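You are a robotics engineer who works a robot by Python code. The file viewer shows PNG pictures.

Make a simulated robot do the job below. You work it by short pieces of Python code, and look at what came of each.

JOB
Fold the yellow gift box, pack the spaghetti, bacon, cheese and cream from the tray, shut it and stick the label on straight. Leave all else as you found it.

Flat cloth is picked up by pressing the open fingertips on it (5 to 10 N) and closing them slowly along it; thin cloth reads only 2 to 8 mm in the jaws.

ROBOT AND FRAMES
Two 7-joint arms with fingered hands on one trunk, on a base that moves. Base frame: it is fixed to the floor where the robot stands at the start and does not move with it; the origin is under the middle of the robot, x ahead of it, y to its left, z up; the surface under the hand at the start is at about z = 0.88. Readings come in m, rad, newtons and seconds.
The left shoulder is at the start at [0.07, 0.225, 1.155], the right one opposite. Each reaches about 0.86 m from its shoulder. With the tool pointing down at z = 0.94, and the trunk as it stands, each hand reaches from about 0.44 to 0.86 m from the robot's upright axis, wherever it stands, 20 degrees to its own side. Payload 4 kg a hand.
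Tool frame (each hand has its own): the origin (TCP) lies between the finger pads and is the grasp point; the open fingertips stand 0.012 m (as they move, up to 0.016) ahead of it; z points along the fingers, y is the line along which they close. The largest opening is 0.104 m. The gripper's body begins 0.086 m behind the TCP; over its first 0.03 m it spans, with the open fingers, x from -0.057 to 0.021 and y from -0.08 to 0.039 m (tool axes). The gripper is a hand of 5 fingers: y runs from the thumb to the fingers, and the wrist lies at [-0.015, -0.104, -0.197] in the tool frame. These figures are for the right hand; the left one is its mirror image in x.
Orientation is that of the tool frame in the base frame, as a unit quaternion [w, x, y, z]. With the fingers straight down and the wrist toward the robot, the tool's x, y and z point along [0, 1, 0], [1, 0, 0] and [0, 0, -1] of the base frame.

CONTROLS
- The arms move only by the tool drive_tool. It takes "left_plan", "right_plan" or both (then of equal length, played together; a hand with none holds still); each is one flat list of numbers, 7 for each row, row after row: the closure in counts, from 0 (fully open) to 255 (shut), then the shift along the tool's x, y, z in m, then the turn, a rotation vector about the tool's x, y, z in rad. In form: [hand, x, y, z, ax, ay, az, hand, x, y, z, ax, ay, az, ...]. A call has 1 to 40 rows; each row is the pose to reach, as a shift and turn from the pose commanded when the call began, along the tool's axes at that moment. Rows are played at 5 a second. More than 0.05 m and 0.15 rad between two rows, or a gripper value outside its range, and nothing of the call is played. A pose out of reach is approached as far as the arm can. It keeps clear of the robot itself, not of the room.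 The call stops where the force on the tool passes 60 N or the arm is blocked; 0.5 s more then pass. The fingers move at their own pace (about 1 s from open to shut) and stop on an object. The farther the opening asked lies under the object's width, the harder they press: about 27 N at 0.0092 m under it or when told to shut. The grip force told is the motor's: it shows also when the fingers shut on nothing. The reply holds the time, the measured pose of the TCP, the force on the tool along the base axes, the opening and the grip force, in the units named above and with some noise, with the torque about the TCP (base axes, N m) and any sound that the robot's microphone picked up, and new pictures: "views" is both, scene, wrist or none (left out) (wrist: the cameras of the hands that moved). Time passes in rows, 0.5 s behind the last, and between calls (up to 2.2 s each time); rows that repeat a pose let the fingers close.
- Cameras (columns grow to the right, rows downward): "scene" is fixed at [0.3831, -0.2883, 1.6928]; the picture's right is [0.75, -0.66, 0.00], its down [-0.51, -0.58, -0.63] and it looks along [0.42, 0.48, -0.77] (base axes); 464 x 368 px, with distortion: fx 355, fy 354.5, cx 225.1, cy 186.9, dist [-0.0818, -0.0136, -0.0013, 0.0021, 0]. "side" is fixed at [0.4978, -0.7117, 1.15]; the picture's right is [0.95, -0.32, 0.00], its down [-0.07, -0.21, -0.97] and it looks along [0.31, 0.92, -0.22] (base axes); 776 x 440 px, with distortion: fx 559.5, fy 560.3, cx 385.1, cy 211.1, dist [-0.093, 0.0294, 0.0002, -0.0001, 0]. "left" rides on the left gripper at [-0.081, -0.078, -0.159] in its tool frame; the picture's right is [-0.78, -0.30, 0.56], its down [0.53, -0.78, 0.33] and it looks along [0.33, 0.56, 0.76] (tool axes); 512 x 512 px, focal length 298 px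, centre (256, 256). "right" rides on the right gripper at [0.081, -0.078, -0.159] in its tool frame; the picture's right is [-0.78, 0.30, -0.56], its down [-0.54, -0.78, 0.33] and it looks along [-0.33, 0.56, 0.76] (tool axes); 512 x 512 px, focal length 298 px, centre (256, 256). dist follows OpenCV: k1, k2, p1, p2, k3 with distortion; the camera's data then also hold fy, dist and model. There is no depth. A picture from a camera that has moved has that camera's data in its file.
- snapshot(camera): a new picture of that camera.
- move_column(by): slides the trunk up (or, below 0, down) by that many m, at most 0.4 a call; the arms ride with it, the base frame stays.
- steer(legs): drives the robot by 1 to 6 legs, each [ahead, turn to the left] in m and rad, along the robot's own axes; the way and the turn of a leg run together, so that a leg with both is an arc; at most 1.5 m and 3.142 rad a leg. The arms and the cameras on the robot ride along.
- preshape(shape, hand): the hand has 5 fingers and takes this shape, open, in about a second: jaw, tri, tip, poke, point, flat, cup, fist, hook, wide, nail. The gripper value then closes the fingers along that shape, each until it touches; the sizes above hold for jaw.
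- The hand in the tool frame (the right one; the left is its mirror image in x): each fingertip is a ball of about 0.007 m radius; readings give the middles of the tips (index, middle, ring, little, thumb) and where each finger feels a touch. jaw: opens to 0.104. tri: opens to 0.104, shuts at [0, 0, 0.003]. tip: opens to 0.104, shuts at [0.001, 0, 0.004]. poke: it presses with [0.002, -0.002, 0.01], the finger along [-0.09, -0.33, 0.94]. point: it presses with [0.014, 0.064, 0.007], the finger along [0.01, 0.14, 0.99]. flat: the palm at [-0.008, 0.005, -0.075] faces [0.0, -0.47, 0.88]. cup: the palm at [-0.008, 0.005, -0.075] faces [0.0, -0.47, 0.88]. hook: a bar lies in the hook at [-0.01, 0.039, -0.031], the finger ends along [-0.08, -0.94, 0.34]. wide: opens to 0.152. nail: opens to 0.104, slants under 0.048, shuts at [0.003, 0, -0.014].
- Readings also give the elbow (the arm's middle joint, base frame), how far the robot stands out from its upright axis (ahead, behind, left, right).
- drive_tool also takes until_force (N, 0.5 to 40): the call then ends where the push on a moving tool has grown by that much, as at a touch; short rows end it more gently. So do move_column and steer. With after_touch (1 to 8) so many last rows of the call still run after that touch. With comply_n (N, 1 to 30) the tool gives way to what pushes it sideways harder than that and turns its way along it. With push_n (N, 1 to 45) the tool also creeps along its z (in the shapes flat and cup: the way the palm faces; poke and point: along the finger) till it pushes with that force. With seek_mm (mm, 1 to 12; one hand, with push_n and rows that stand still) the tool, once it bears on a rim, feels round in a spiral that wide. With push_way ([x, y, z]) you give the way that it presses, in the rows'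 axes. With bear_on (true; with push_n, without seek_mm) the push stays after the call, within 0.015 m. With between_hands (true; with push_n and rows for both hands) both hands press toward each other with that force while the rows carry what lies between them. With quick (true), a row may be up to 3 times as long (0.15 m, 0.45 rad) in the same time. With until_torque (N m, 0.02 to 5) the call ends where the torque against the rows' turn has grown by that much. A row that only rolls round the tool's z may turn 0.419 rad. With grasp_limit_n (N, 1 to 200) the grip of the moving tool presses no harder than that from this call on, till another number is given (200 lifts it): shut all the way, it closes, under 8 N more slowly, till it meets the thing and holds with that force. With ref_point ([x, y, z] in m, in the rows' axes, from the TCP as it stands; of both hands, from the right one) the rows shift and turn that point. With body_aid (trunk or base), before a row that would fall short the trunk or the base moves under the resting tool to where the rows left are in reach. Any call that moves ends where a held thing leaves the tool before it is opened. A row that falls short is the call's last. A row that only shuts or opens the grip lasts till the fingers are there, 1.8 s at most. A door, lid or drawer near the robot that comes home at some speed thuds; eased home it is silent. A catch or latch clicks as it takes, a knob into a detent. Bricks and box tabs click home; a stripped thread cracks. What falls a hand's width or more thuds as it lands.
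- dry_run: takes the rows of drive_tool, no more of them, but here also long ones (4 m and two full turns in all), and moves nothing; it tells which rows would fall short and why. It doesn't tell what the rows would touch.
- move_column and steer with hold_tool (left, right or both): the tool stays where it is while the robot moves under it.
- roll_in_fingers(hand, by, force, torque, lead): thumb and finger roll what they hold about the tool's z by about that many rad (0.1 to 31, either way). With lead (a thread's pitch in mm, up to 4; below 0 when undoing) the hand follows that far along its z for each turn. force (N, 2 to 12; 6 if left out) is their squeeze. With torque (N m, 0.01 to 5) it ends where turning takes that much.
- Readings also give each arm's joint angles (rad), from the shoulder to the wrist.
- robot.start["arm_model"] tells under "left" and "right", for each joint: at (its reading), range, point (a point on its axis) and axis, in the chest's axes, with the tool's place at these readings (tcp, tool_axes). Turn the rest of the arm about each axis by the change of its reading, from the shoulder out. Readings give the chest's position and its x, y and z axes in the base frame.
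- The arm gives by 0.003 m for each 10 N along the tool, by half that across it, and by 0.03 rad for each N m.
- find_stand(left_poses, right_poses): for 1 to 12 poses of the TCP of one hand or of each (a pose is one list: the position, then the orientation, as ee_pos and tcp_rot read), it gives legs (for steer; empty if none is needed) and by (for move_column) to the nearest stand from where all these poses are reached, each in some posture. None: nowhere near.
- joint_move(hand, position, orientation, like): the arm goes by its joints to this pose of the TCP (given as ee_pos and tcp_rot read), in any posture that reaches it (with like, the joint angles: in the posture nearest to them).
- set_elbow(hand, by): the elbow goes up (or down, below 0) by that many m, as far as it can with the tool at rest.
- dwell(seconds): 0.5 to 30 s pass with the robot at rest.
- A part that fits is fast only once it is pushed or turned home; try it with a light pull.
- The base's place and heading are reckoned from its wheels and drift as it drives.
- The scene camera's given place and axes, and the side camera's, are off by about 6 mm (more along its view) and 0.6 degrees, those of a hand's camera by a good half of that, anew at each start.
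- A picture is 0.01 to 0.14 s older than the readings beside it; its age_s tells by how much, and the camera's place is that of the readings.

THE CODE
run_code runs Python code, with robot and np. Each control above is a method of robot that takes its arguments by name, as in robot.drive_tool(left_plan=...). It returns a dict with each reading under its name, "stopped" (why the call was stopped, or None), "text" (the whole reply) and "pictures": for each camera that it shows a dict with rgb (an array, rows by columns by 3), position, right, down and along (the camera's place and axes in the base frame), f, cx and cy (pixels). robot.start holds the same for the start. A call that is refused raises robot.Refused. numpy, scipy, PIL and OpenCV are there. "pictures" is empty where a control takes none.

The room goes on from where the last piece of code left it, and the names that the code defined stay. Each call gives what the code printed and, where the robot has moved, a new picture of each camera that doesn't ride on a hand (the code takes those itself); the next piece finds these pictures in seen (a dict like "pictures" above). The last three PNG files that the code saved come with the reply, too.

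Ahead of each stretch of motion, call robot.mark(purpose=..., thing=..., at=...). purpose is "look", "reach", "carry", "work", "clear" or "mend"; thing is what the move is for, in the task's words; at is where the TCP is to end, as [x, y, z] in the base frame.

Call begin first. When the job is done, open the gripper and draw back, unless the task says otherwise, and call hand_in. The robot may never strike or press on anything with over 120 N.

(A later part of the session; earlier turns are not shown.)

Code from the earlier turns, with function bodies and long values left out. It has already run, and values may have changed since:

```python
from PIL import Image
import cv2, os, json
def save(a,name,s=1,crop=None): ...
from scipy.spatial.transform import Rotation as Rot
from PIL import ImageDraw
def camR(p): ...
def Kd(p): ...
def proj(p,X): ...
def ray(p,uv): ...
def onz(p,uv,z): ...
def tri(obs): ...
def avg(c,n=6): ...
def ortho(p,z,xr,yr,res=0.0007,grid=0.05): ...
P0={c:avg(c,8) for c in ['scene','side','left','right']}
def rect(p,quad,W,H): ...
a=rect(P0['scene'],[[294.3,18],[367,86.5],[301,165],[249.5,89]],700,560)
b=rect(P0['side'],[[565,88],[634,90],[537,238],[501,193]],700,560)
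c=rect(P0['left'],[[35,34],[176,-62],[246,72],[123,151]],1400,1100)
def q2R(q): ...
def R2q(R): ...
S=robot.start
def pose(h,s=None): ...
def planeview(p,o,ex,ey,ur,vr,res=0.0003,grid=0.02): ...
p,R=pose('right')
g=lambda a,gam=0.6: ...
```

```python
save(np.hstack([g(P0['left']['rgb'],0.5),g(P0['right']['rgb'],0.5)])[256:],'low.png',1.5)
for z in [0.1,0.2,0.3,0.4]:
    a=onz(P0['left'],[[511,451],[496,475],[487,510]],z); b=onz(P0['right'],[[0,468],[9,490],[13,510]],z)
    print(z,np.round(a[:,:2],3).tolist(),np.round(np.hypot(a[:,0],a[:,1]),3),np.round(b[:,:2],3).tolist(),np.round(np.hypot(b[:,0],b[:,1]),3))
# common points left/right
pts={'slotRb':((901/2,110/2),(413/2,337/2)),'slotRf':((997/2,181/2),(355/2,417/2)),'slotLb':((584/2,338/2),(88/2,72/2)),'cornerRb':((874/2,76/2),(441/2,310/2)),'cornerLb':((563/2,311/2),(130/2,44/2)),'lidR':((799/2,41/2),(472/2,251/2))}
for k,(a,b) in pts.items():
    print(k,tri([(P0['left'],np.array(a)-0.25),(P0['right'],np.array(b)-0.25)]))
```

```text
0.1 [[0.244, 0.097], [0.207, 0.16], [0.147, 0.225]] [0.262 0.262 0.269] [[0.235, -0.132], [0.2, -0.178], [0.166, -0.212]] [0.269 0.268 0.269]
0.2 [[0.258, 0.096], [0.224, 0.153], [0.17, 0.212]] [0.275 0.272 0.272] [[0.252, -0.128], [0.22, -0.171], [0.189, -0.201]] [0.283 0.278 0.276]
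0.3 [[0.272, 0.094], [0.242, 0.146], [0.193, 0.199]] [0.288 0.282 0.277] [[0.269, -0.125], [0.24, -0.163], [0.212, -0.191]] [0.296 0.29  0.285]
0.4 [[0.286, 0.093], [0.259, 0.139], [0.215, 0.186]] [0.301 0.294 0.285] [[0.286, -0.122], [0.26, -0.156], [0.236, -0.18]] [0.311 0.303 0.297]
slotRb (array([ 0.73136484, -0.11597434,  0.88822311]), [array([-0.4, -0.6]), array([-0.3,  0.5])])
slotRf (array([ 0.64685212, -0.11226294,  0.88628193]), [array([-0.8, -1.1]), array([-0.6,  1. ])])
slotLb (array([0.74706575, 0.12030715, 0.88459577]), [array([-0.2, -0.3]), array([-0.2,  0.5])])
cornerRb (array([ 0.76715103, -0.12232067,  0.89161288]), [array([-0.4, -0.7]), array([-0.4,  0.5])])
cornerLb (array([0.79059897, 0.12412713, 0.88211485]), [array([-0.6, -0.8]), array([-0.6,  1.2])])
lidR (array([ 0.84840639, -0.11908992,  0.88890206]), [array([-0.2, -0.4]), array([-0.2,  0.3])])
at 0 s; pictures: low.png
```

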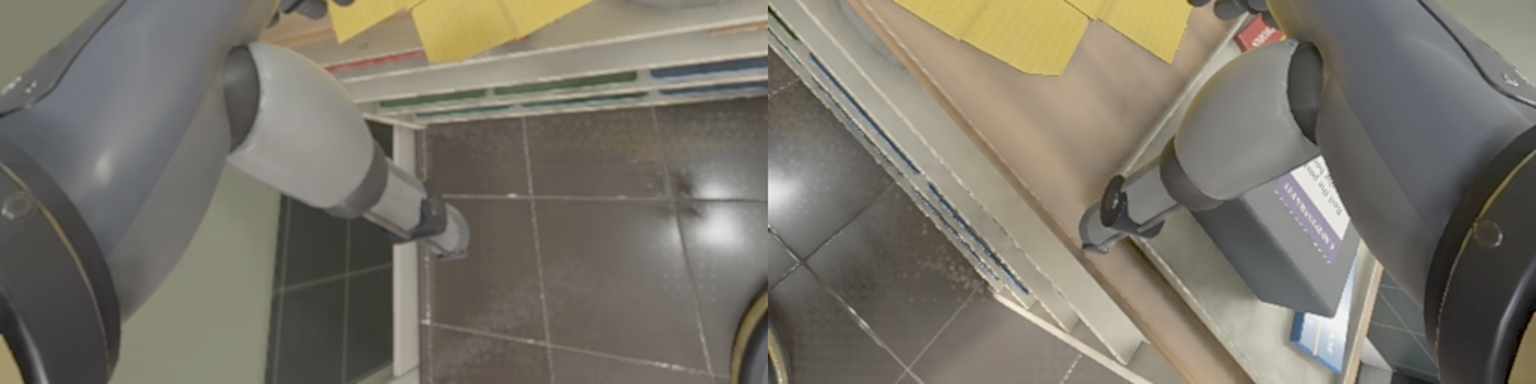

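```python
from scipy.optimize import least_squares
def adj(p,d):
    q=dict(p); R=camR(p)@Rot.from_rotvec(d[3:6]).as_matrix().T
    q['position']=np.array(p['position'])+d[:3]; q['right'],q['down'],q['along']=R; return q
def patch(p,X,half,res=0.0005):
    a=np.arange(-half,half+1)*res
    Y,Xx=np.meshgrid(X[1]-a,X[0]-a)
    uv=np.nan_to_num(proj(p,np.stack([Xx,Y,np.full_like(Y,X[2])],-1)),nan=-10).astype(np.float32)
    H,W=p['rgb'].shape[:2]
    ok=(uv[...,0]>1).all() and (uv[...,0]<W-2).all() and (uv[...,1]>1).all() and (uv[...,1]<H-2).all()
    im=cv2.remap(p['rgb'],uv[...,0],uv[...,1],cv2.INTER_CUBIC).astype(np.float32)
    return cv2.GaussianBlur(im[...,1],(0,0),1.5),ok
fs=[(447,573),(441,696),(790,591),(783,714),(444,516),(799,536),(433,753),(464,406),(794,424),(476,186),(803,203),(373,221),(898,251),(208,516),(1030,559),(197,731),(1021,772),(604,860),(336,509),(908,541),(321,752),(500,88),(790,102),(345,422),(900,450),(430,862)]
F=[np.array([1.15-v*0.0007,0.45-u*0.0007,0.883]) for u,v in fs]
D={c:np.zeros(6) for c in P0}
D['scene'][:3]=[0.002,-0.016,0]
F=[f+[0.002,-0.016,0] for f in F]
sig={'scene':(0.007,0.0105),'side':(0.007,0.0105),'left':(0.0035,0.006),'right':(0.0035,0.006)}
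z0=0.883
for it in range(3):
    C={c:adj(P0[c],D[c]) for c in P0}
    obs=[]
    for i,f in enumerate(F):
        t,ok=patch(C['scene'],f,36)
        obs.append((i,'scene',proj(C['scene'],f)))
        for c in ['side','left','right']:
            sr=[50,20,12][it] if c=='side' else [26,12,10][it]
            s,ok=patch(C[c],f,36+sr)
            if not ok: continue
            m=cv2.matchTemplate(s,t,cv2.TM_CCOEFF_NORMED); _,mx,_,(a,b)=cv2.minMaxLoc(m)
            if mx>0.75 and 0<a<2*sr and 0<b<2*sr:
                obs.append((i,c,proj(C[c],f-np.array([b-sr,a-sr,0])*0.0005)))
    cs=list(P0)
    def res(v):
        Cc={c:adj(P0[c],v[6*k:6*k+6]) for k,c in enumerate(cs)}
        X=np.c_[v[25:].reshape(-1,2),np.full(len(F),v[24])]
        pr={c:proj(Cc[c],X) for c in cs}
        r=[(pr[c][i]-uv)/0.5 for i,c,uv in obs]
        pri=[np.r_[v[6*k:6*k+3]/sig[c][0],v[6*k+3:6*k+6]/sig[c][1]] for k,c in enumerate(cs)]
        return np.concatenate(r+pri+[[(v[24]-0.883)/0.003],(X[:,:2]-np.array(F)[:,:2]).ravel()/0.1])
    v0=np.r_[np.concatenate([D[c] for c in cs]),z0,np.array(F)[:,:2].ravel()]
    so=least_squares(res,v0,loss='soft_l1',x_scale=0.01)
    v=so.x
    for k,c in enumerate(cs): D[c]=v[6*k:6*k+6]
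    z0=v[24]; F=list(np.c_[v[25:].reshape(-1,2),np.full(len(F),z0)])
    print(it,{c:sum(o[1]==c for o in obs) for c in cs},np.median(np.abs(so.fun[:2*len(obs)]))*0.5,z0)
for c in cs: print(c,np.round(D[c],4))
C={c:adj(P0[c],D[c]) for c in P0}
os_=[ortho(C[c],z0,(0.5,1.12),(-0.33,0.35),res=0.0005,grid=0) for c in cs]
save(ortho(C['side'],z0,(0.5,1.12),(-0.33,0.35),res=0.0005),'a.png')
save(ortho(C['left'],z0,(0.5,1.12),(-0.33,0.35),res=0.0005),'b.png')
save(ortho(C['right'],z0,(0.5,1.12),(-0.33,0.35),res=0.0005),'c.png')
print(np.round(np.array(F)[:,:2],4).tolist())
```

```text
0 {'scene': 26, 'side': 25, 'left': 16, 'right': 10} 0.10313596633528732 0.8831923508641779
1 {'scene': 26, 'side': 25, 'left': 16, 'right': 11} 0.07561163553367578 0.883082162850484
2 {'scene': 26, 'side': 25, 'left': 17, 'right': 12} 0.07721255942523442 0.8832294778849514
scene [-0.0069 -0.0019 -0.0008 -0.0137 -0.0093 -0.0005]
side [-0.0015 -0.0011  0.0045  0.0021  0.005  -0.001 ]
left [ 0.0045  0.     -0.001   0.0003  0.0055  0.0033]
right [-0.0012  0.0007 -0.0001 -0.0002  0.0013  0.0004]
[[0.7462, 0.1219], [0.6611, 0.126], [0.7348, -0.1166], [0.6497, -0.1123], [0.7881, 0.1247], [0.7761, -0.1215], [0.6222, 0.1313], [0.865, 0.112], [0.8544, -0.1198], [1.0215, 0.1037], [1.0108, -0.1243], [0.9953, 0.1763], [0.978, -0.1917], [0.7856, 0.2772], [0.7595, -0.2832], [0.6381, 0.292], [0.6126, -0.2772], [0.5461, 0.0129], [0.7915, 0.2004], [0.7727, -0.2001], [0.634, 0.2075], [1.0939, 0.0844], [1.0829, -0.1141], [0.8543, 0.195], [0.836, -0.1941], [0.5475, 0.1343]]
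at 0 s; pictures: a.png, b.png, c.png
```

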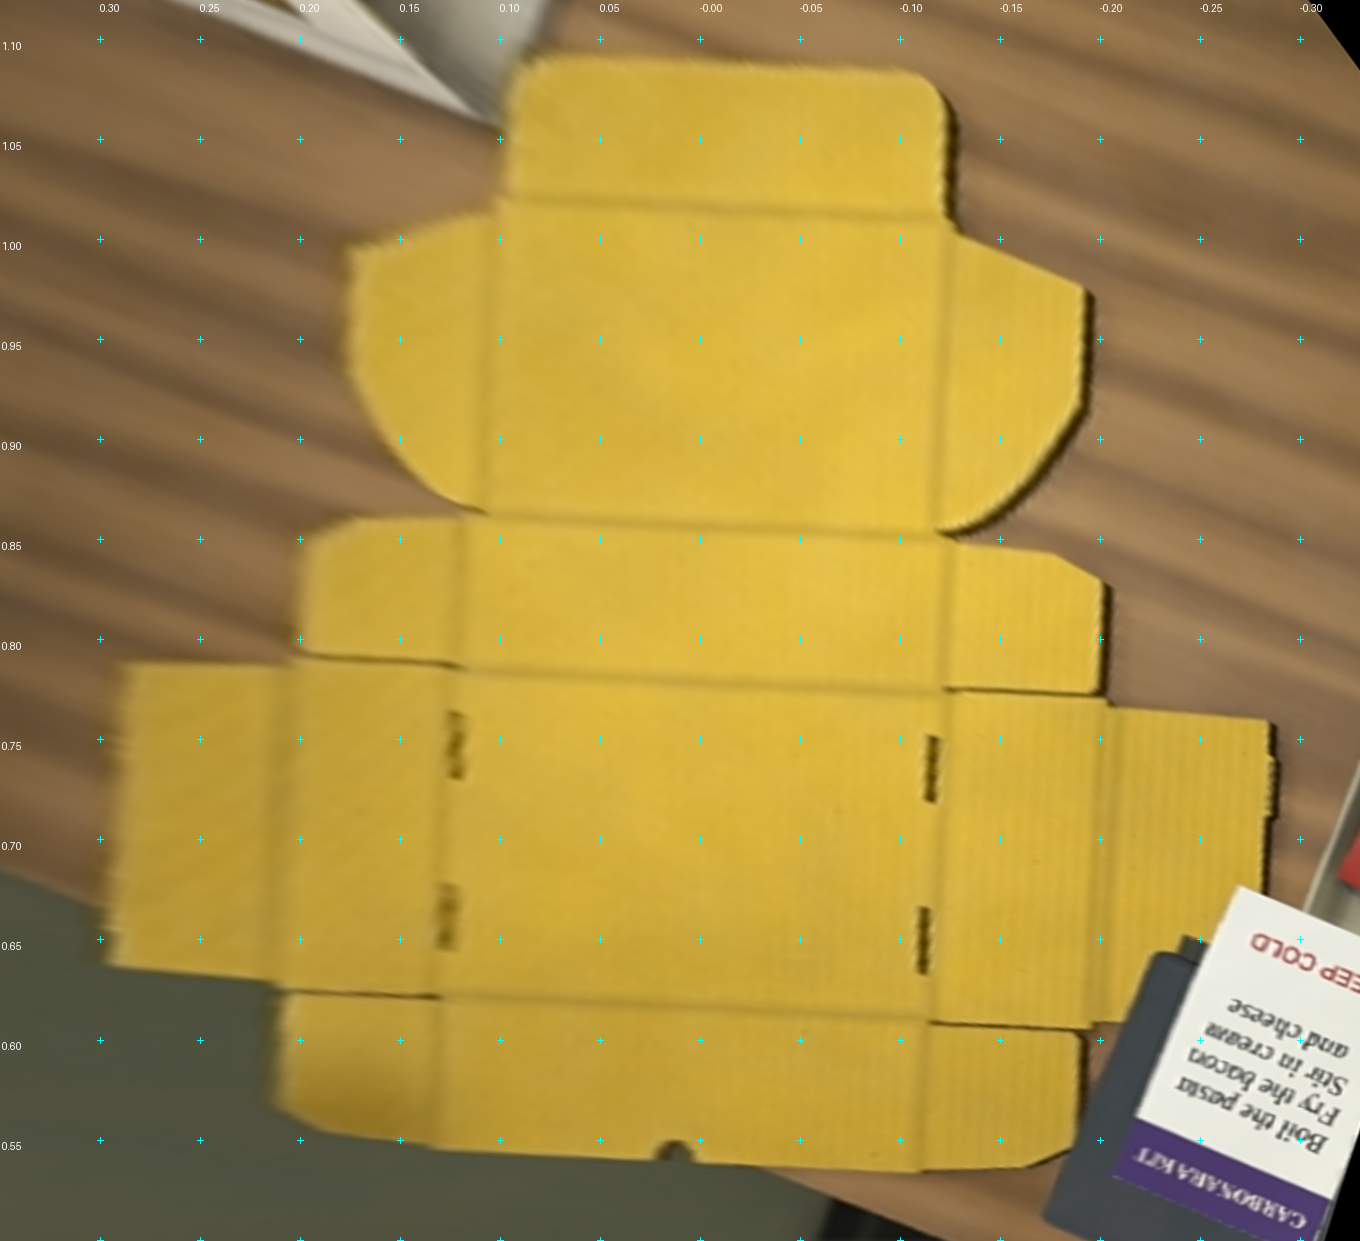

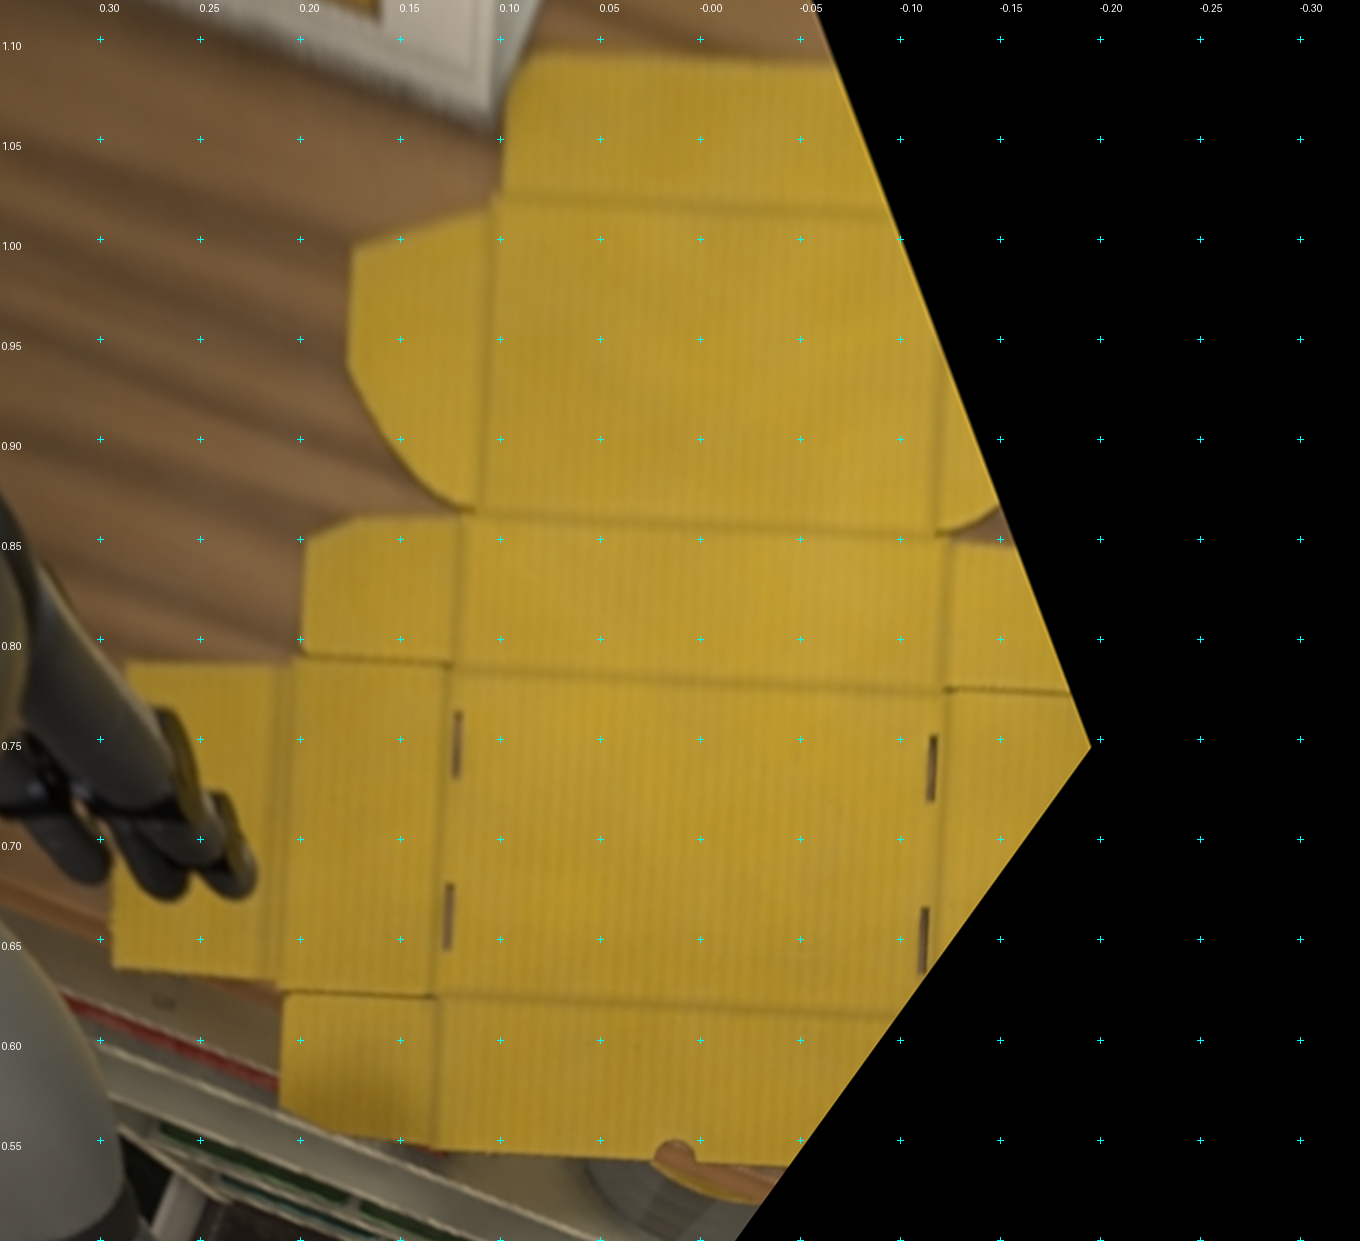

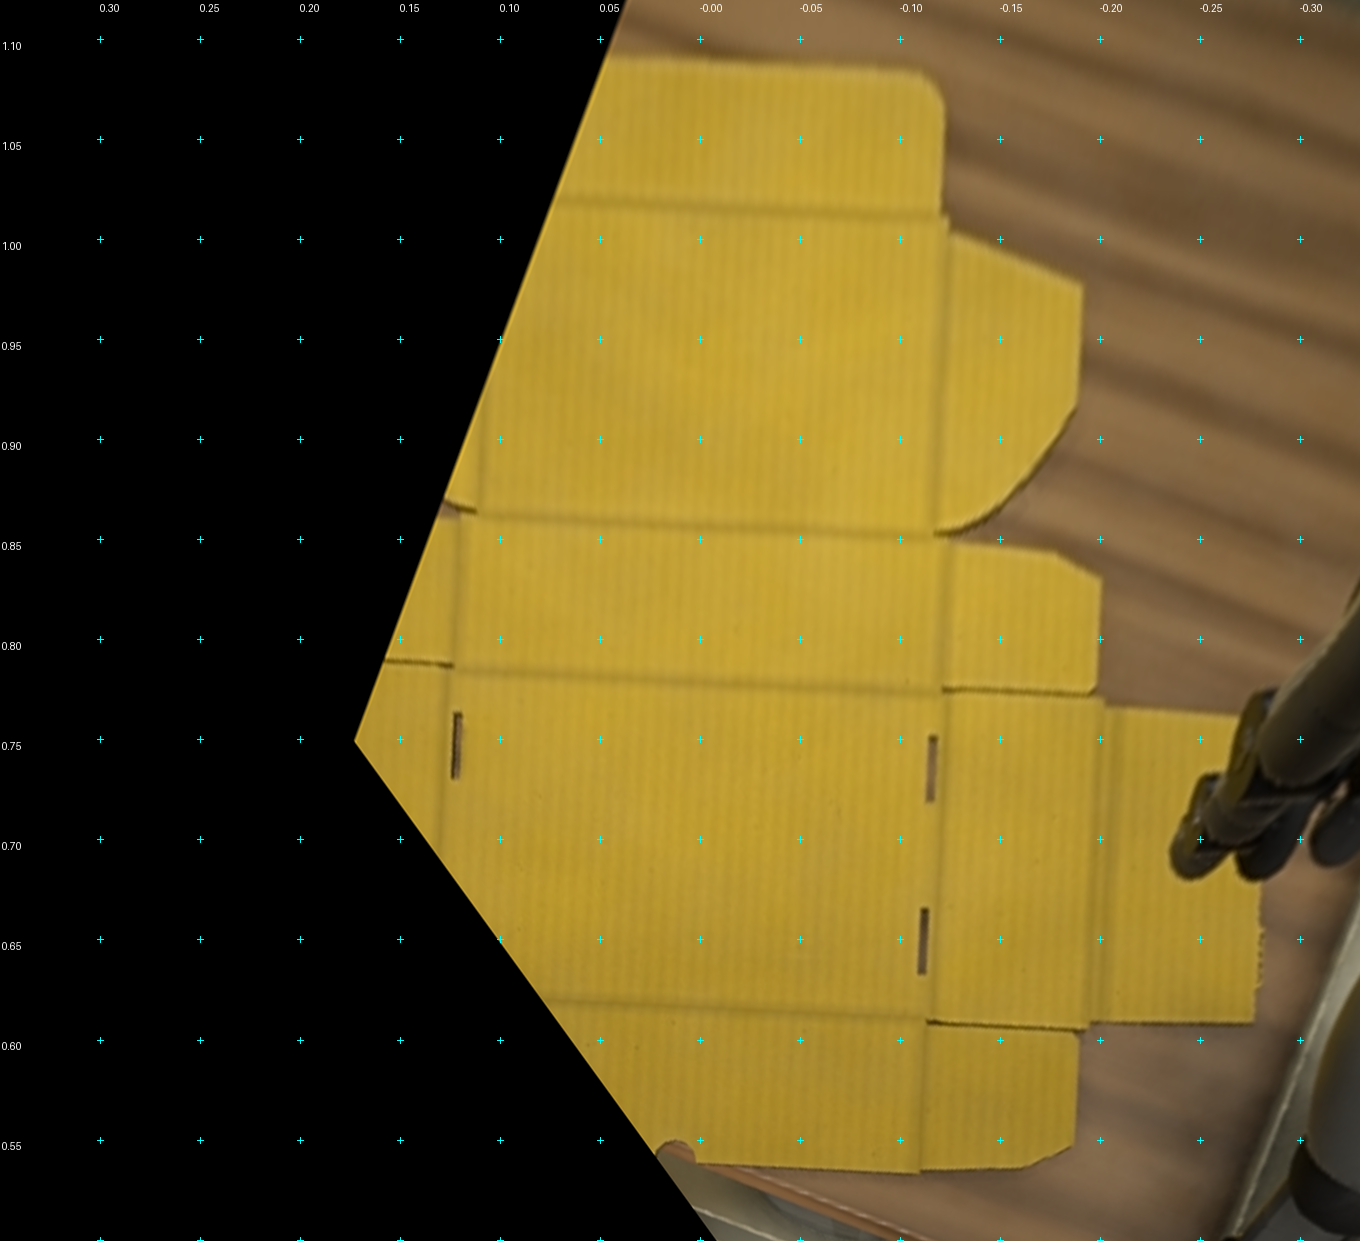

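```python
DC=dict(D)
# hand-camera corrections in the camera's own axes
HC={h:(camR(P0[h])@D[h][:3],camR(P0[h])@D[h][3:]) for h in ['left','right']}
def cal(c,p):
    if c in ('scene','side'): return adj(p,DC[c])
    R=camR(p); return adj(p,np.r_[R.T@HC[c][0],R.T@HC[c][1]])
def shot(c,n=4): return cal(c,avg(c,n))
def Rz(a): return Rot.from_euler('z',a,degrees=True).as_matrix()
def Ry(a): return Rot.from_euler('y',a,degrees=True).as_matrix()
def Rx(a): return Rot.from_euler('x',a,degrees=True).as_matrix()
BOX=dict(o=np.array([0.6985,0.0049,0.882]),R=Rz(-2.89))   # origin: middle of the floor, mid-thickness
def B(a,b,z=0,box=None):
    box=box or BOX; return box['o']+box['R']@np.array([a,b,z])
def toB(X,box=None):
    box=box or BOX; return (np.asarray(X)-box['o'])@box['R']
A2=0.0815;B2=0.1248;WH=0.077;WB=0.1212;SH=0.078;ST=0.0072;LD=0.157;LB=0.114
PAN={}
PAN['base']=(None,None,None,[(-A2,-B2),(A2,-B2),(A2,B2),(-A2,B2)])
PAN['front']=('base',(-A2,0),(0,1),[(-A2,-WB),(-A2,WB),(-A2-WH,WB),(-A2-WH,-WB)])
PAN['back']=('base',(A2,0),(0,-1),[(A2,-WB),(A2,WB),(A2+WH,WB),(A2+WH,-WB)])
L0=A2+WH
PAN['lid']=('back',(L0,0),(0,-1),[(L0,-LB),(L0,LB),(L0+LD,LB),(L0+LD,-LB)])
T0=L0+LD
PAN['tuck']=('lid',(T0,0),(0,-1),[(T0,-0.111),(T0,0.111),(T0+0.054,0.111),(T0+0.067,0.106),(T0+0.072,0.093),(T0+0.072,-0.093),(T0+0.067,-0.106),(T0+0.054,-0.111)])
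for n,s in (('L',1),('R',-1)):
    PAN['fe'+n]=('front',(0,s*WB),(s,0),[(-A2-0.002,s*WB),(-A2-0.002,s*0.199),(-A2-0.060,s*0.199),(-A2-0.072,s*0.177),(-A2-0.075,s*WB)])
    PAN['be'+n]=('back',(0,s*WB),(s,0),[(A2+0.002,s*WB),(A2+0.002,s*0.199),(A2+0.060,s*0.199),(A2+0.072,s*0.177),(A2+0.075,s*WB)])
    PAN['out'+n]=('base',(0,s*B2),(s,0),[(-0.082,s*B2),(0.082,s*B2),(0.082,s*(B2+SH)),(-0.082,s*(B2+SH))])
    PAN['str'+n]=('out'+n,(0,s*(B2+SH)),(s,0),[(-0.079,s*(B2+SH)),(0.079,s*(B2+SH)),(0.079,s*(B2+SH+ST)),(-0.079,s*(B2+SH+ST))])
    PAN['in'+n]=('str'+n,(0,s*(B2+SH+ST)),(s,0),[(-0.079,s*(B2+SH+ST)),(0.079,s*(B2+SH+ST)),(0.076,s*0.286),(-0.076,s*0.286)])
    PAN['df'+n]=('lid',(0,s*LB),(s,0),[(L0+0.002,s*LB),(L0+0.006,s*0.133),(L0+0.018,s*0.150),(L0+0.04,s*0.168),(L0+0.069,s*0.183),(L0+0.128,s*0.183),(T0-0.005,s*LB)])
ANG={k:0. for k in PAN}
def panT(k,ang,box=None):
    box=box or BOX
    par,pt,ax,_=PAN[k]
    if par is None: return box['R'],box['o']
    R,t=panT(par,ang,box); r=Rot.from_rotvec(np.radians(ang.get(k,0))*np.array([ax[0],ax[1],0.])).as_matrix(); p=np.array([pt[0],pt[1],0.])
    return R@r, t+R@(p-r@p)
def panP(k,abz,ang,box=None):
    R,t=panT(k,ang,box); return np.asarray(abz,float)@R.T+t
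def panpoly(k,ang,box=None): return panP(k,np.c_[np.array(PAN[k][3]),np.zeros(len(PAN[k][3]))],ang,box)
def overlay(p,ang=None,s=2,crop=None,box=None,pts=[],gam=1,keys=None):
    im=Image.fromarray(g(p['rgb'],gam)).resize((int(p['rgb'].shape[1]*s),int(p['rgb'].shape[0]*s)),Image.BICUBIC); d=ImageDraw.Draw(im)
    if ang is not None:
      for k in (keys or PAN):
        X=panpoly(k,ang,box); X=np.vstack([X,X[:1]])
        X=np.concatenate([np.linspace(X[i],X[i+1],6) for i in range(len(X)-1)])
        uv=(proj(p,X)+0.5)*s
        for i in range(len(uv)-1):
            if np.isfinite(uv[i:i+2]).all() and np.abs(uv[i:i+2]).max()<5000: d.line([tuple(uv[i]),tuple(uv[i+1])],fill=(0,80,255))
    for X in pts:
        u,v=(proj(p,X)+0.5)*s
        if np.isfinite(u): d.ellipse([u-3,v-3,u+3,v+3],outline=(255,0,0))
    if crop: im=im.crop([c*s for c in crop])
    return np.array(im)
save(overlay(C['right'],ANG,3,(0,0,330,330)),'a.png')
save(overlay(C['left'],ANG,3,(180,0,512,330)),'b.png')
# arm model
AM=robot.start['arm_model']
def fk(h,q):
    m=AM[h]; R=np.eye(3); t=np.zeros(3); pts=[];axs=[]
    for i in range(7):
        p=np.array(m['point'][i]);a=np.array(m['axis'][i]);a=a/np.linalg.norm(a)
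        pts.append(R@p+t);axs.append(R@a)
        r=cv2.Rodrigues(a*(q[i]-m['at'][i]))[0]
        t=t+R@(p-r@p);R=R@r
    return R@np.array(m['tcp'])+t,R@np.array(m['tool_axes']).T,np.array(pts),np.array(axs)
for h in AM:
    p,R,pts,ax=fk(h,AM[h]['at']); print(h,p,np.round(R,2).tolist(),np.linalg.norm(pts[3]-pts[1]),np.linalg.norm(pts[5]-pts[3]),(pts[5]-p)@R,(pts[6]-p)@R)
def ik(h,p,R,q0,chest,iters=60,head=0):
    Rc=Rz(head); p=Rc.T@(np.array(p)-chest); R=Rc.T@R
    rg=np.array(AM[h]['range']); lo=rg[:,0]+0.03;hi=rg[:,1]-0.03; mid=(lo+hi)/2
    q=np.array(q0,float)
    for it in range(iters):
        pp,RR,pts,ax=fk(h,q)
        e=np.r_[p-pp,0.3*cv2.Rodrigues(R@RR.T)[0].ravel()]
        J=np.vstack([np.cross(ax,pp-pts).T,0.3*ax.T])
        u=(q-mid)/(hi-lo)*2
        w=np.ones(7)
        for k in range(2):
            Jw=J*w; Ji=Jw.T@np.linalg.inv(Jw@Jw.T+1e-4*np.eye(6))
            dq=Ji@e+w*((np.eye(7)-Ji@Jw)@(-0.15*u**5)) *(it<iters-8)
            w=np.where(((q>=hi)&(dq>0))|((q<=lo)&(dq<0)),0,w)
        q=np.clip(q+dq*min(1,0.3/max(1e-9,np.abs(dq).max())),lo,hi)
        if it>4 and np.linalg.norm(e)<2e-4 and np.abs(dq).max()<0.01: break
    pp,RR,pts,ax=fk(h,q)
    return q,np.linalg.norm(p-pp),np.degrees(np.linalg.norm(cv2.Rodrigues(R@RR.T)[0])),pts@Rc.T+chest
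RD=np.array([[0,1,0],[1,0,0],[0,0,-1.]])
def ori(yaw=0,pitch=0,roll=0):
    # yaw: heading of the thumb->fingers line; pitch>0: fingers point forward (away from the wrist); roll about that heading
    return Rz(yaw)@Rx(roll)@Ry(-pitch)@RD
print(np.round(ori(0,90),2))
```

```text
left [ 0.4822  0.1629 -0.092 ] [[0.0, 1.0, 0.0], [1.0, -0.0, 0.0], [0.0, 0.0, -1.0]] 0.3306097094762947 0.31065062369163204 [ 0.01508955 -0.10448178 -0.19731045] [ 0.01509286 -0.07138618 -0.15330714]
right [ 0.5017 -0.1779 -0.1071] [[0.0, 1.0, 0.0], [1.0, -0.0, 0.0], [0.0, 0.0, -1.0]] 0.3305676330193263 0.3106390348941999 [-0.01492658 -0.10445956 -0.19721193] [-0.01498463 -0.07136381 -0.15330863]
[[ 0.  0.  1.]
 [ 1.  0.  0.]
 [ 0.  1. -0.]]
at 0 s; pictures: a.png, b.png
```

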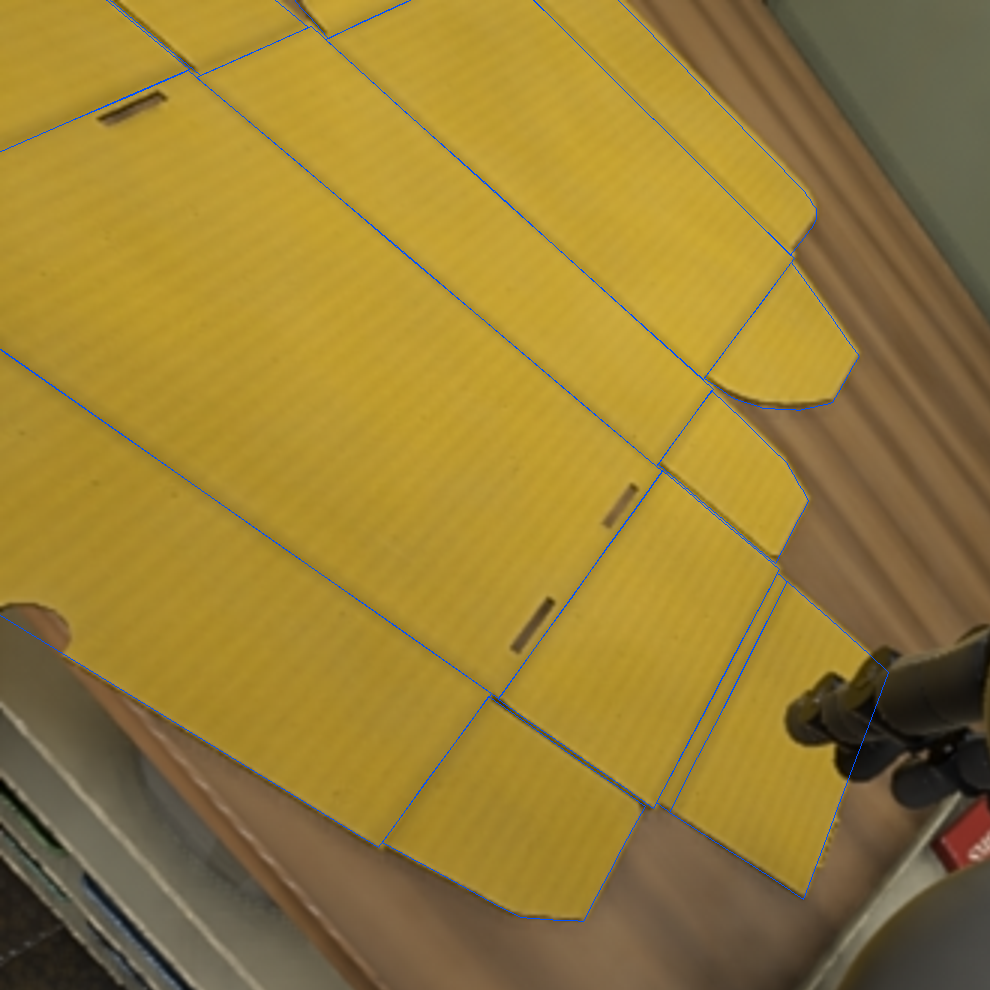

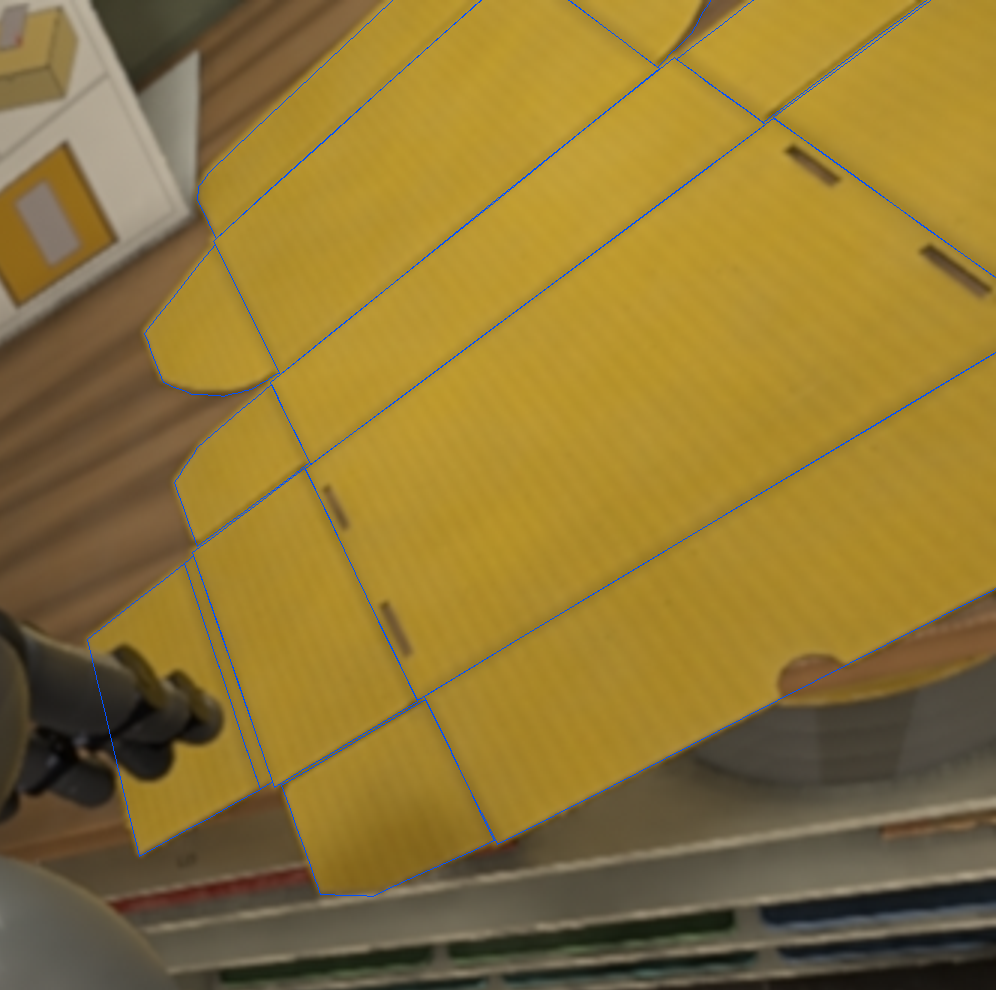

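```python
from scipy.interpolate import CubicHermiteSpline, PchipInterpolator
from scipy.spatial.transform import RotationSpline
S=robot.start
CMD={h:[*pose(h),0.] for h in ['left','right']}
for h in CMD: CMD[h][1]=RD.copy()
SG={'right':1,'left':-1}
def mir(h,v): v=np.array(v,float); v[...,0]*=SG[h]; return v
JO=np.array([[0.006,0.059,0.003],[-0.011,0.059,0.004],[-0.028,0.06,0],[-0.043,0.057,-0.019],[0,-0.059,0.002]])
JS=np.array([[0.006,0.007,0.004],[-0.011,0.007,0.004],[-0.027,0.008,0],[-0.042,0.01,-0.012],[0,-0.008,0.003]])
TIPS={'jaw':(JO,JS)}
SHAPE={'left':'jaw','right':'jaw'}
def tips(h,c,shape=None):
    o,s=TIPS[shape or SHAPE[h]]; return mir(h,o+(s-o)*c/255.)
MCP=np.array([[0.008,0.022,-0.080],[-0.011,0.025,-0.080],[-0.029,0.022,-0.080],[-0.046,0.016,-0.083]])
def seg(a,b,r0,r1,n): 
    t=np.linspace(0,1,n)[:,None]; return np.c_[np.array(a)*(1-t)+np.array(b)*t,r0+(r1-r0)*t]
def handmodel(h,c,shape=None):
    T=mir(h,tips(h,c,shape)); out=[];nm=[]
    def add(n,x): out.append(x); nm.extend([n]*len(x))
    for i,(m,t,L) in enumerate(zip(MCP,T[:4],[(0.048,0.044),(0.052,0.045),(0.049,0.044),(0.041,0.038)])):
        d=t-m;l=np.linalg.norm(d);u=d/l;n=np.cross(u,[1,0,0]);n/=np.linalg.norm(n)
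        if l>=sum(L): j=m+d*L[0]/sum(L)
        else:
            a=(L[0]**2-L[1]**2+l*l)/(2*l); j=m+u*a+n*np.sqrt(max(0,L[0]**2-a*a))
        add('f%d'%i,seg(m,j,0.010,0.0085,8));add('f%d'%i,seg(j,t,0.0085,0.007,9))
        add('palm',seg([-0.015+(m[0]+0.018)*0.6,-0.05,-0.114],m,0.015,0.013,8))
    b=np.array([0.003,-0.027,-0.088]);t=T[4];d=t-b;l=np.linalg.norm(d);u=d/l;n=np.cross([1,0,0],u);n/=np.linalg.norm(n)
    j=b+d*0.45+n*np.sqrt(max(0,0.0965**2-l*l))/2
    add('thumb',seg(b,j,0.015,0.011,7));add('thumb',seg(j,t,0.0095,0.007,10))
    add('wrist',seg([-0.015,-0.068,-0.149],[-0.015,-0.104,-0.197],0.037,0.045,4))
    for a in np.arange(0,360,45):
        a=np.radians(a); add('wrist',np.r_[np.array([-0.015,-0.055,-0.131])+0.022*(np.cos(a)*np.array([1,0,0])+np.sin(a)*np.array([0,0.8,-0.6])),0.011][None])
    add('cam',seg([0.02,-0.075,-0.158],[0.084,-0.084,-0.167],0.012,0.012,4)); add('cam',np.array([[0.085,-0.085,-0.168,0.025]]))
    X=np.vstack(out); X[:,0]*=SG[h]; return X,np.array(nm)
def polydist(k,X,ang,box=None):
    R,t=panT(k,ang,box); Q=(X-t)@R; poly=np.array(PAN[k][3]); a=poly;b=np.roll(poly,-1,0); e=b-a
    w=Q[:,None,:2]-a; s=np.clip((w*e).sum(-1)/(e*e).sum(-1),0,1); d=np.linalg.norm(w-s[...,None]*e,axis=-1).min(1)
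    cr=e[:,0]*w[...,1]-e[:,1]*w[...,0]; ins=(cr>=0).all(1)|(cr<=0).all(1)
    return np.hypot(np.where(ins,0,d),Q[:,2])-0.001
ZT=0.881
EN=np.array([0.924,-0.383]); E0=np.array([0.55,0.018])
def tabledist(X):
    s=(X[:,:2]-E0)@EN; z=X[:,2]-ZT
    return np.where(s>0,z,np.where(z>0,np.hypot(s,z),-s))
def spheres(h,p,R,c,shape=None):
    X,nm=handmodel(h,c,shape); return X[:,:3]@R.T+p,X[:,3],nm
def clear(h,p,R,c,ang=None,box=None,shape=None,lim=0.008):
    W,r,nm=spheres(h,p,R,c,shape); out=[]
    for k in list(PAN)+['table']:
        d=(tabledist(W) if k=='table' else polydist(k,W,ang or ANG,box))-r; i=d.argmin()
        if d[i]<lim: out.append('%s-%s %.0f'%(k,nm[i],d[i]*1000))
    return out
def handgap(a,b,sl=None,sr=None):
    W,r,n=spheres('left',*a,sl);V,s,m=spheres('right',*b,sr)
    d=np.linalg.norm(W[:,None]-V,axis=-1)-r[:,None]-s; i,j=np.unravel_index(d.argmin(),d.shape); return round(d[i,j],3),str(n[i]),str(m[j])
def at(h,X,R,c,f,shape=None):
    # TCP pose that puts fingertip f (0..4) or the tool point f at X
    v=tips(h,c,shape)[f] if np.isscalar(f) else np.array(f)
    return (np.array(X)-R@v,R,c)
def spline(h,keys,start=None):
    # keys: [(rows, (p,R,c)), ...] -> one pose per row, eased at both ends
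    st=start or CMD[h]
    t=np.cumsum([0]+[k[0] for k in keys]); ps=[st]+[k[1] for k in keys]
    Rm=Rot.from_matrix(np.array([p[1] for p in ps])).mean().as_matrix()
    Y=np.array([np.r_[p[0],Rot.from_matrix(p[1]@Rm.T).as_rotvec(),p[2]] for p in ps])
    dy=PchipInterpolator(t,Y).derivative()(t); dy[0]*=0.3; dy[-1]*=0.3
    Z=CubicHermiteSpline(t,Y,dy)(np.arange(1,t[-1]+1))
    return [(z[:3],Rot.from_rotvec(z[3:6]).as_matrix()@Rm,float(np.clip(z[6],0,255))) for z in Z]
def torows(h,ps,start=None):
    p0,R0,_=start or CMD[h]; out=[]; lp,lR=p0,R0; mx=[0,0]
    for p,R,c in ps:
        mx=np.maximum(mx,[np.linalg.norm(p-lp),Rot.from_matrix(lR.T@R).magnitude()]); lp,lR=p,R
        out+= [round(float(c))]+[float(v) for v in R0.T@(p-p0)]+[float(v) for v in Rot.from_matrix(R0.T@R).as_rotvec()]
    return out,mx
def plans(left=None,right=None):
    n=max(len(left or []),len(right or [])); kw={}
    for h,ps in (('left',left),('right',right)):
        if ps:
            ps=list(ps)+[ps[-1]]*(n-len(ps)); kw[h+'_plan'],mx=torows(h,ps)
            if mx[0]>0.0495 or mx[1]>0.149: print('STEP TOO BIG',h,mx)
    return kw
def dry(left=None,right=None):
    r=robot.dry_run(**plans(left,right)); print(r['text']); return r
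def brief(r,hs=('left','right')):
    L=r['text'].split('\n'); skip=('tcp_rot','fingertips','elbow','trunk travel','stands out','chest axes','_shape','torque')
    for l in L:
        k=l.split(':')[0]
        if any(s in k for s in skip): continue
        if (k.startswith('left') and 'left' not in hs) or (k.startswith('right') and 'right' not in hs): continue
        print(l)
def go(left=None,right=None,**kw):
    global S
    r=robot.drive_tool(**plans(left,right),**kw); S=r
    for h,ps in (('left',left),('right',right)):
        if ps:
            CMD[h]=list(ps[-1]); p,R=pose(h)
            e=p-CMD[h][0]; a=Rot.from_matrix(R.T@CMD[h][1]).magnitude()
            print(h,'err mm',np.round(e*1000,1),'rad %.3f'%a)
            if r['stopped'] or 'push_n' in kw or np.linalg.norm(e)>0.008 or a>0.05: CMD[h]=[p,R,ps[-1][2]]; print(h,'resynced')
    brief(r); return r
def ikpath(h,ps,chest=None,q0=None,every=2,head=0,show=True):
    q=np.array(S[h+'_joint angles']) if q0 is None else q0; chest=np.array(S['chest position']) if chest is None else np.array(chest)
    for i,(p,R,c) in enumerate(ps):
        if i%every and i!=len(ps)-1: continue
        q,e,a,pts=ik(h,p,R,q,chest,head=head)
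        if show: print(i,np.round(q,2),'e%.0f a%.0f'%(e*1000,a),'elb',np.round(pts[3],2))
    return q
def mark(purpose,thing,p): robot.mark(purpose=purpose,thing=thing,at=[float(v) for v in p])
YB=-2.89
def frontpt(th,r,b,off=0.008):
    t=np.radians(th); return B(-A2-r*np.cos(t)-off*np.sin(t),b,r*np.sin(t)-off*np.cos(t))
cL=100
Rpin=ori(50,8)
pinp=at('right',B(0.04,-0.055,0.013),Rpin,225,1)
Rp=spline('right',[(9,(pinp[0]+[-0.02,-0.015,0.045],Rpin,200)),(5,pinp)])
Lp=spline('left',[(10,at('left',B(-0.19,0.10,-0.005),ori(-15,60),cL,4)),(4,at('left',B(-0.170,0.095,-0.030),ori(-15,68),cL,4)),(3,at('left',B(-0.140,0.095,-0.028),ori(-15,68),cL,4))])
for i,p in enumerate(Lp): print(i,clear('left',*p),clear('right',*Rp[min(i,len(Rp)-1)]),handgap(p,Rp[min(i,len(Rp)-1)]))
arc=[(th,at('left',frontpt(th,0.057,0.095),ori(-15,68-max(0,th)*0.42),cL,4)) for th in range(-10,116,9)]
for th,p in arc: print(th,clear('left',*p,ang={'front':max(th,0)}),clear('right',*pinp,ang={'front':max(th,0)}),handgap(p,pinp))
ikpath('left',Lp+[p for _,p in arc],every=4);ikpath('right',Rp,every=5)
dry(Lp+[p for _,p in arc],Rp)
```

```text
0 [] [] (np.float64(0.123), 'cam', 'cam')
1 [] [] (np.float64(0.128), 'cam', 'cam')
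2 [] [] (np.float64(0.142), 'cam', 'cam')
3 [] [] (np.float64(0.163), 'cam', 'cam')
4 [] [] (np.float64(0.191), 'cam', 'cam')
5 [] [] (np.float64(0.211), 'palm', 'cam')
6 [] [] (np.float64(0.207), 'f0', 'f0')
7 [] [] (np.float64(0.205), 'f0', 'f0')
8 [] [] (np.float64(0.204), 'f0', 'f0')
9 [] [] (np.float64(0.201), 'f0', 'cam')
10 [] [] (np.float64(0.197), 'f0', 'cam')
11 [] [] (np.float64(0.193), 'f0', 'cam')
12 [] ['base-thumb 7'] (np.float64(0.19), 'f0', 'cam')
13 [] ['base-thumb 2', 'table-thumb 4'] (np.float64(0.187), 'f0', 'cam')
14 [] ['base-thumb 2', 'table-thumb 4'] (np.float64(0.184), 'f0', 'cam')
15 [] ['base-thumb 2', 'table-thumb 4'] (np.float64(0.178), 'f0', 'f0')
16 [] ['base-thumb 2', 'table-thumb 4'] (np.float64(0.171), 'f0', 'f0')
-10 ['front-thumb 4'] ['base-thumb 2', 'table-thumb 4'] (np.float64(0.168), 'f0', 'f0')
-1 ['front-thumb -4'] ['base-thumb 2', 'table-thumb 4'] (np.float64(0.169), 'f0', 'palm')
8 ['front-thumb -3'] ['base-thumb 2', 'table-thumb 4'] (np.float64(0.164), 'f0', 'palm')
17 ['front-thumb -2'] ['base-thumb 2', 'table-thumb 4'] (np.float64(0.159), 'f0', 'palm')
26 ['front-thumb -0'] ['base-thumb 2', 'table-thumb 4'] (np.float64(0.154), 'f0', 'palm')
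35 ['front-thumb -0'] ['base-thumb 2', 'table-thumb 4'] (np.float64(0.148), 'f0', 'palm')
44 ['front-thumb -0'] ['base-thumb 2', 'table-thumb 4'] (np.float64(0.141), 'f0', 'palm')
53 ['front-thumb 0'] ['base-thumb 2', 'table-thumb 4'] (np.float64(0.135), 'f0', 'palm')
62 ['front-thumb -0'] ['base-thumb 2', 'table-thumb 4'] (np.float64(0.128), 'f0', 'palm')
71 ['front-thumb 0'] ['base-thumb 2', 'table-thumb 4'] (np.float64(0.122), 'f0', 'palm')
80 ['front-thumb -0'] ['base-thumb 2', 'table-thumb 4'] (np.float64(0.116), 'f0', 'palm')
89 ['front-thumb 0'] ['base-thumb 2', 'table-thumb 4'] (np.float64(0.11), 'f0', 'palm')
98 ['front-thumb 0'] ['base-thumb 2', 'table-thumb 4'] (np.float64(0.106), 'f0', 'f0')
107 ['front-thumb 0'] ['base-thumb 2', 'table-thumb 4'] (np.float64(0.101), 'f0', 'f0')
0 [ 1.61  0.89 -1.29  2.24  1.1  -1.6   1.27] e0 a0 elb [0.29 0.47 1.17]
4 [ 1.29  0.98 -1.48  2.44  0.22 -1.33  1.47] e0 a0 elb [0.26 0.49 1.1 ]
8 [ 0.82  0.92 -1.53  2.2  -0.85 -1.1   1.79] e0 a0 elb [0.23 0.47 1.01]
12 [ 0.67  0.82 -1.49  1.97 -1.25 -1.1   2.03] e0 a0 elb [0.22 0.45 0.97]
16 [ 0.68  0.77 -1.42  1.86 -1.26 -1.02  2.07] e0 a0 elb [0.23 0.44 0.96]
20 [ 0.72  0.81 -1.32  2.01 -0.93 -0.93  1.81] e0 a0 elb [0.23 0.45 0.98]
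24 [ 0.94  0.81 -1.3   2.06 -0.29 -0.93  1.45] e0 a0 elb [0.27 0.45 1.02]
28 [ 1.18  0.73 -1.33  1.89  0.26 -0.96  1.18] e0 a0 elb [0.31 0.43 1.06]
30 [ 1.27  0.67 -1.35  1.75  0.49 -0.96  1.04] e0 a0 elb [0.33 0.41 1.08]
0 [ 1.69  0.91 -1.43  2.11  1.16 -1.45  1.14] e0 a0 elb [ 0.29 -0.47  1.18]
5 [ 1.5   0.67 -1.45  1.53  1.37 -0.91  0.23] e0 a0 elb [ 0.34 -0.41  1.14]
10 [ 1.38  0.41 -1.37  1.06  1.59 -0.83 -0.33] e0 a0 elb [ 0.38 -0.34  1.1 ]
13 [ 1.33  0.36 -1.33  0.98  1.57 -0.82 -0.38] e0 a0 elb [ 0.38 -0.32  1.08]
every row is in reach
left fingertips at the last pose, as now bent (base frame): [[0.715, 0.075, 0.977], [0.721, 0.091, 0.977], [0.725, 0.108, 0.981], [0.719, 0.125, 0.997], [0.613, 0.109, 0.933]]
right fingertips at the last pose, as now bent (base frame): [[0.752, -0.008, 0.903], [0.766, -0.018, 0.902], [0.779, -0.029, 0.906], [0.787, -0.042, 0.925], [0.682, -0.1, 0.888]]
at 0 s; pictures: scene, side
```

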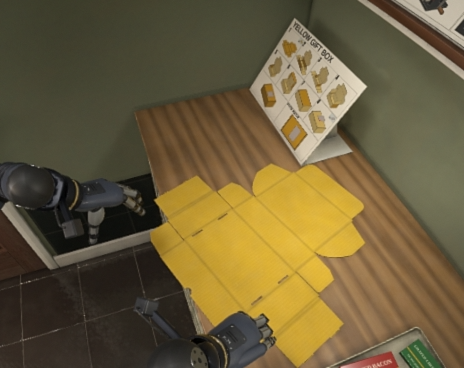

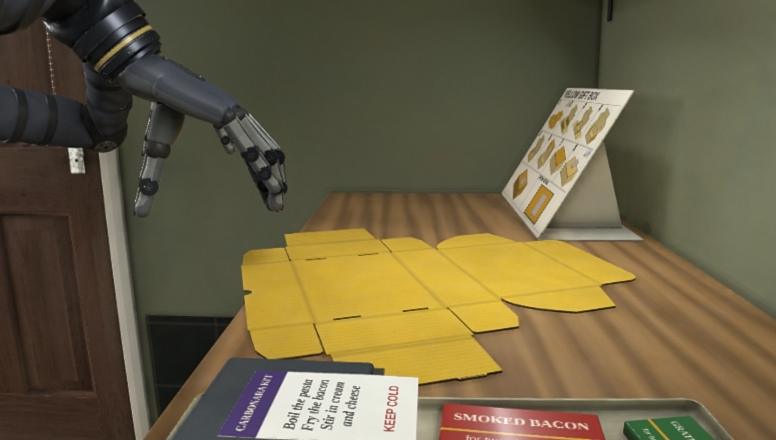

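```python
Rpin=ori(50,2)
pinp=at('right',B(0.04,-0.055,0.014),Rpin,225,1)
Rp=spline('right',[(11,(pinp[0]+[-0.02,-0.015,0.045],Rpin,200)),(6,pinp)])
Lp=spline('left',[(11,at('left',B(-0.19,0.10,-0.005),ori(-15,60),cL,4)),(3,at('left',B(-0.170,0.095,-0.030),ori(-15,68),cL,4)),(3,at('left',B(-0.141,0.095,-0.028),ori(-15,68),cL,4))])
print([len(v) for v in plans(Lp,Rp).values()])
mark('reach','yellow gift box: front wall, floor panel',Lp[-1][0])
r=go(Lp,Rp)
print(r['left_fingertips'],r['right_fingertips'])
mark('work','yellow gift box: hold the floor panel down',pinp[0]-[0,0,0.006])
r=go(right=[CMD['right']]*4,push_n=10,bear_on=True)
print(r['right_fingertips']); p,R=pose('right'); print(np.array(r['right_fingertips'])@R.T+p)
save(overlay(shot('left'),ANG,2),'a.png');save(overlay(shot('right'),ANG,2),'b.png')
```

```text
[119, 119]
left err mm [-0.6 -0.7  1.4] rad 0.006
right err mm [ 1.5 -1.2  1.8] rad 0.009
time: 3.9
left_ee_pos: [0.5738, 0.103, 0.8925]
left_ft_force: [0.1, -0.8, 0.1]
left_finger_gap: 0.0651
left_grasp_force: 0.0
left_joint angles: [0.489, 0.73, -1.171, 1.871, -1.319, -0.871, 2.009]
right_ee_pos: [0.7202, -0.0563, 0.9013]
right_ft_force: [-1.0, 0.2, -0.2]
right_finger_gap: 0.0117
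right_grasp_force: 0.1
right_joint angles: [1.379, 0.279, -1.354, 0.862, 1.562, -0.932, -0.382]
left joints allow a turn about the tool's z of: [2.094, -2.443]
right joints allow a turn about the tool's z of: [1.92, -0.349]
robot x, y, heading: [0.0014, -0.0022, 0.0]
chest position: [0.0008, 0.0001, 1.1564]
[[-0.0057, 0.0396, 0.0042], [0.011, 0.0393, 0.0038], [0.027, 0.0401, -0.0001], [0.043, 0.0425, -0.0121], [-0.0008, -0.0384, 0.0025]] [[0.0061, 0.0133, 0.0043], [-0.0106, 0.0137, 0.0043], [-0.0266, 0.014, 0.0001], [-0.0438, 0.0162, -0.0116], [-0.0003, -0.0128, 0.0032]]
right err mm [ 2.5  0.5 -3.7] rad 0.002
right resynced
time: 5.2
left_ee_pos: [0.5735, 0.1033, 0.8931]
left_ft_force: [0.1, -0.2, 1.0]
left_mean force: [-0.23, -0.09, 0.02]
left_finger_gap: 0.0651
left_grasp_force: 0.0
left_joint angles: [0.489, 0.728, -1.171, 1.869, -1.321, -0.871, 2.011]
right_ee_pos: [0.7212, -0.0546, 0.8958]
right_ft_force: [-0.4, -0.7, 10.9]
right_mean force: [-0.36, -0.85, 6.21]
right_still pressing with: 10
right_finger_gap: 0.012
right_grasp_force: 0.0
right_touch: [-, -, -, -, [0.0028, -0.0173, 0.012]]
right_joint angles: [1.367, 0.274, -1.346, 0.846, 1.566, -0.927, -0.408]
right joints allow a turn about the tool's z of: [1.92, -0.349]
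robot x, y, heading: [0.0014, -0.0022, 0.0]
chest position: [-0.0003, 0.0007, 1.1556]
[[0.0061, 0.0133, 0.0043], [-0.0106, 0.0137, 0.0043], [-0.0266, 0.014, 0.0001], [-0.0438, 0.0162, -0.0116], [-0.0007, -0.0146, 0.0026]]
[[ 0.72518062 -0.04038926  0.89195297]
 [ 0.73822551 -0.05082373  0.89200373]
 [ 0.75056884 -0.06099073  0.89624689]
 [ 0.76487133 -0.07066503  0.90805438]
 [ 0.71241528 -0.06615818  0.89269401]]
at 5 s; pictures: scene, side, a.png, b.png
```

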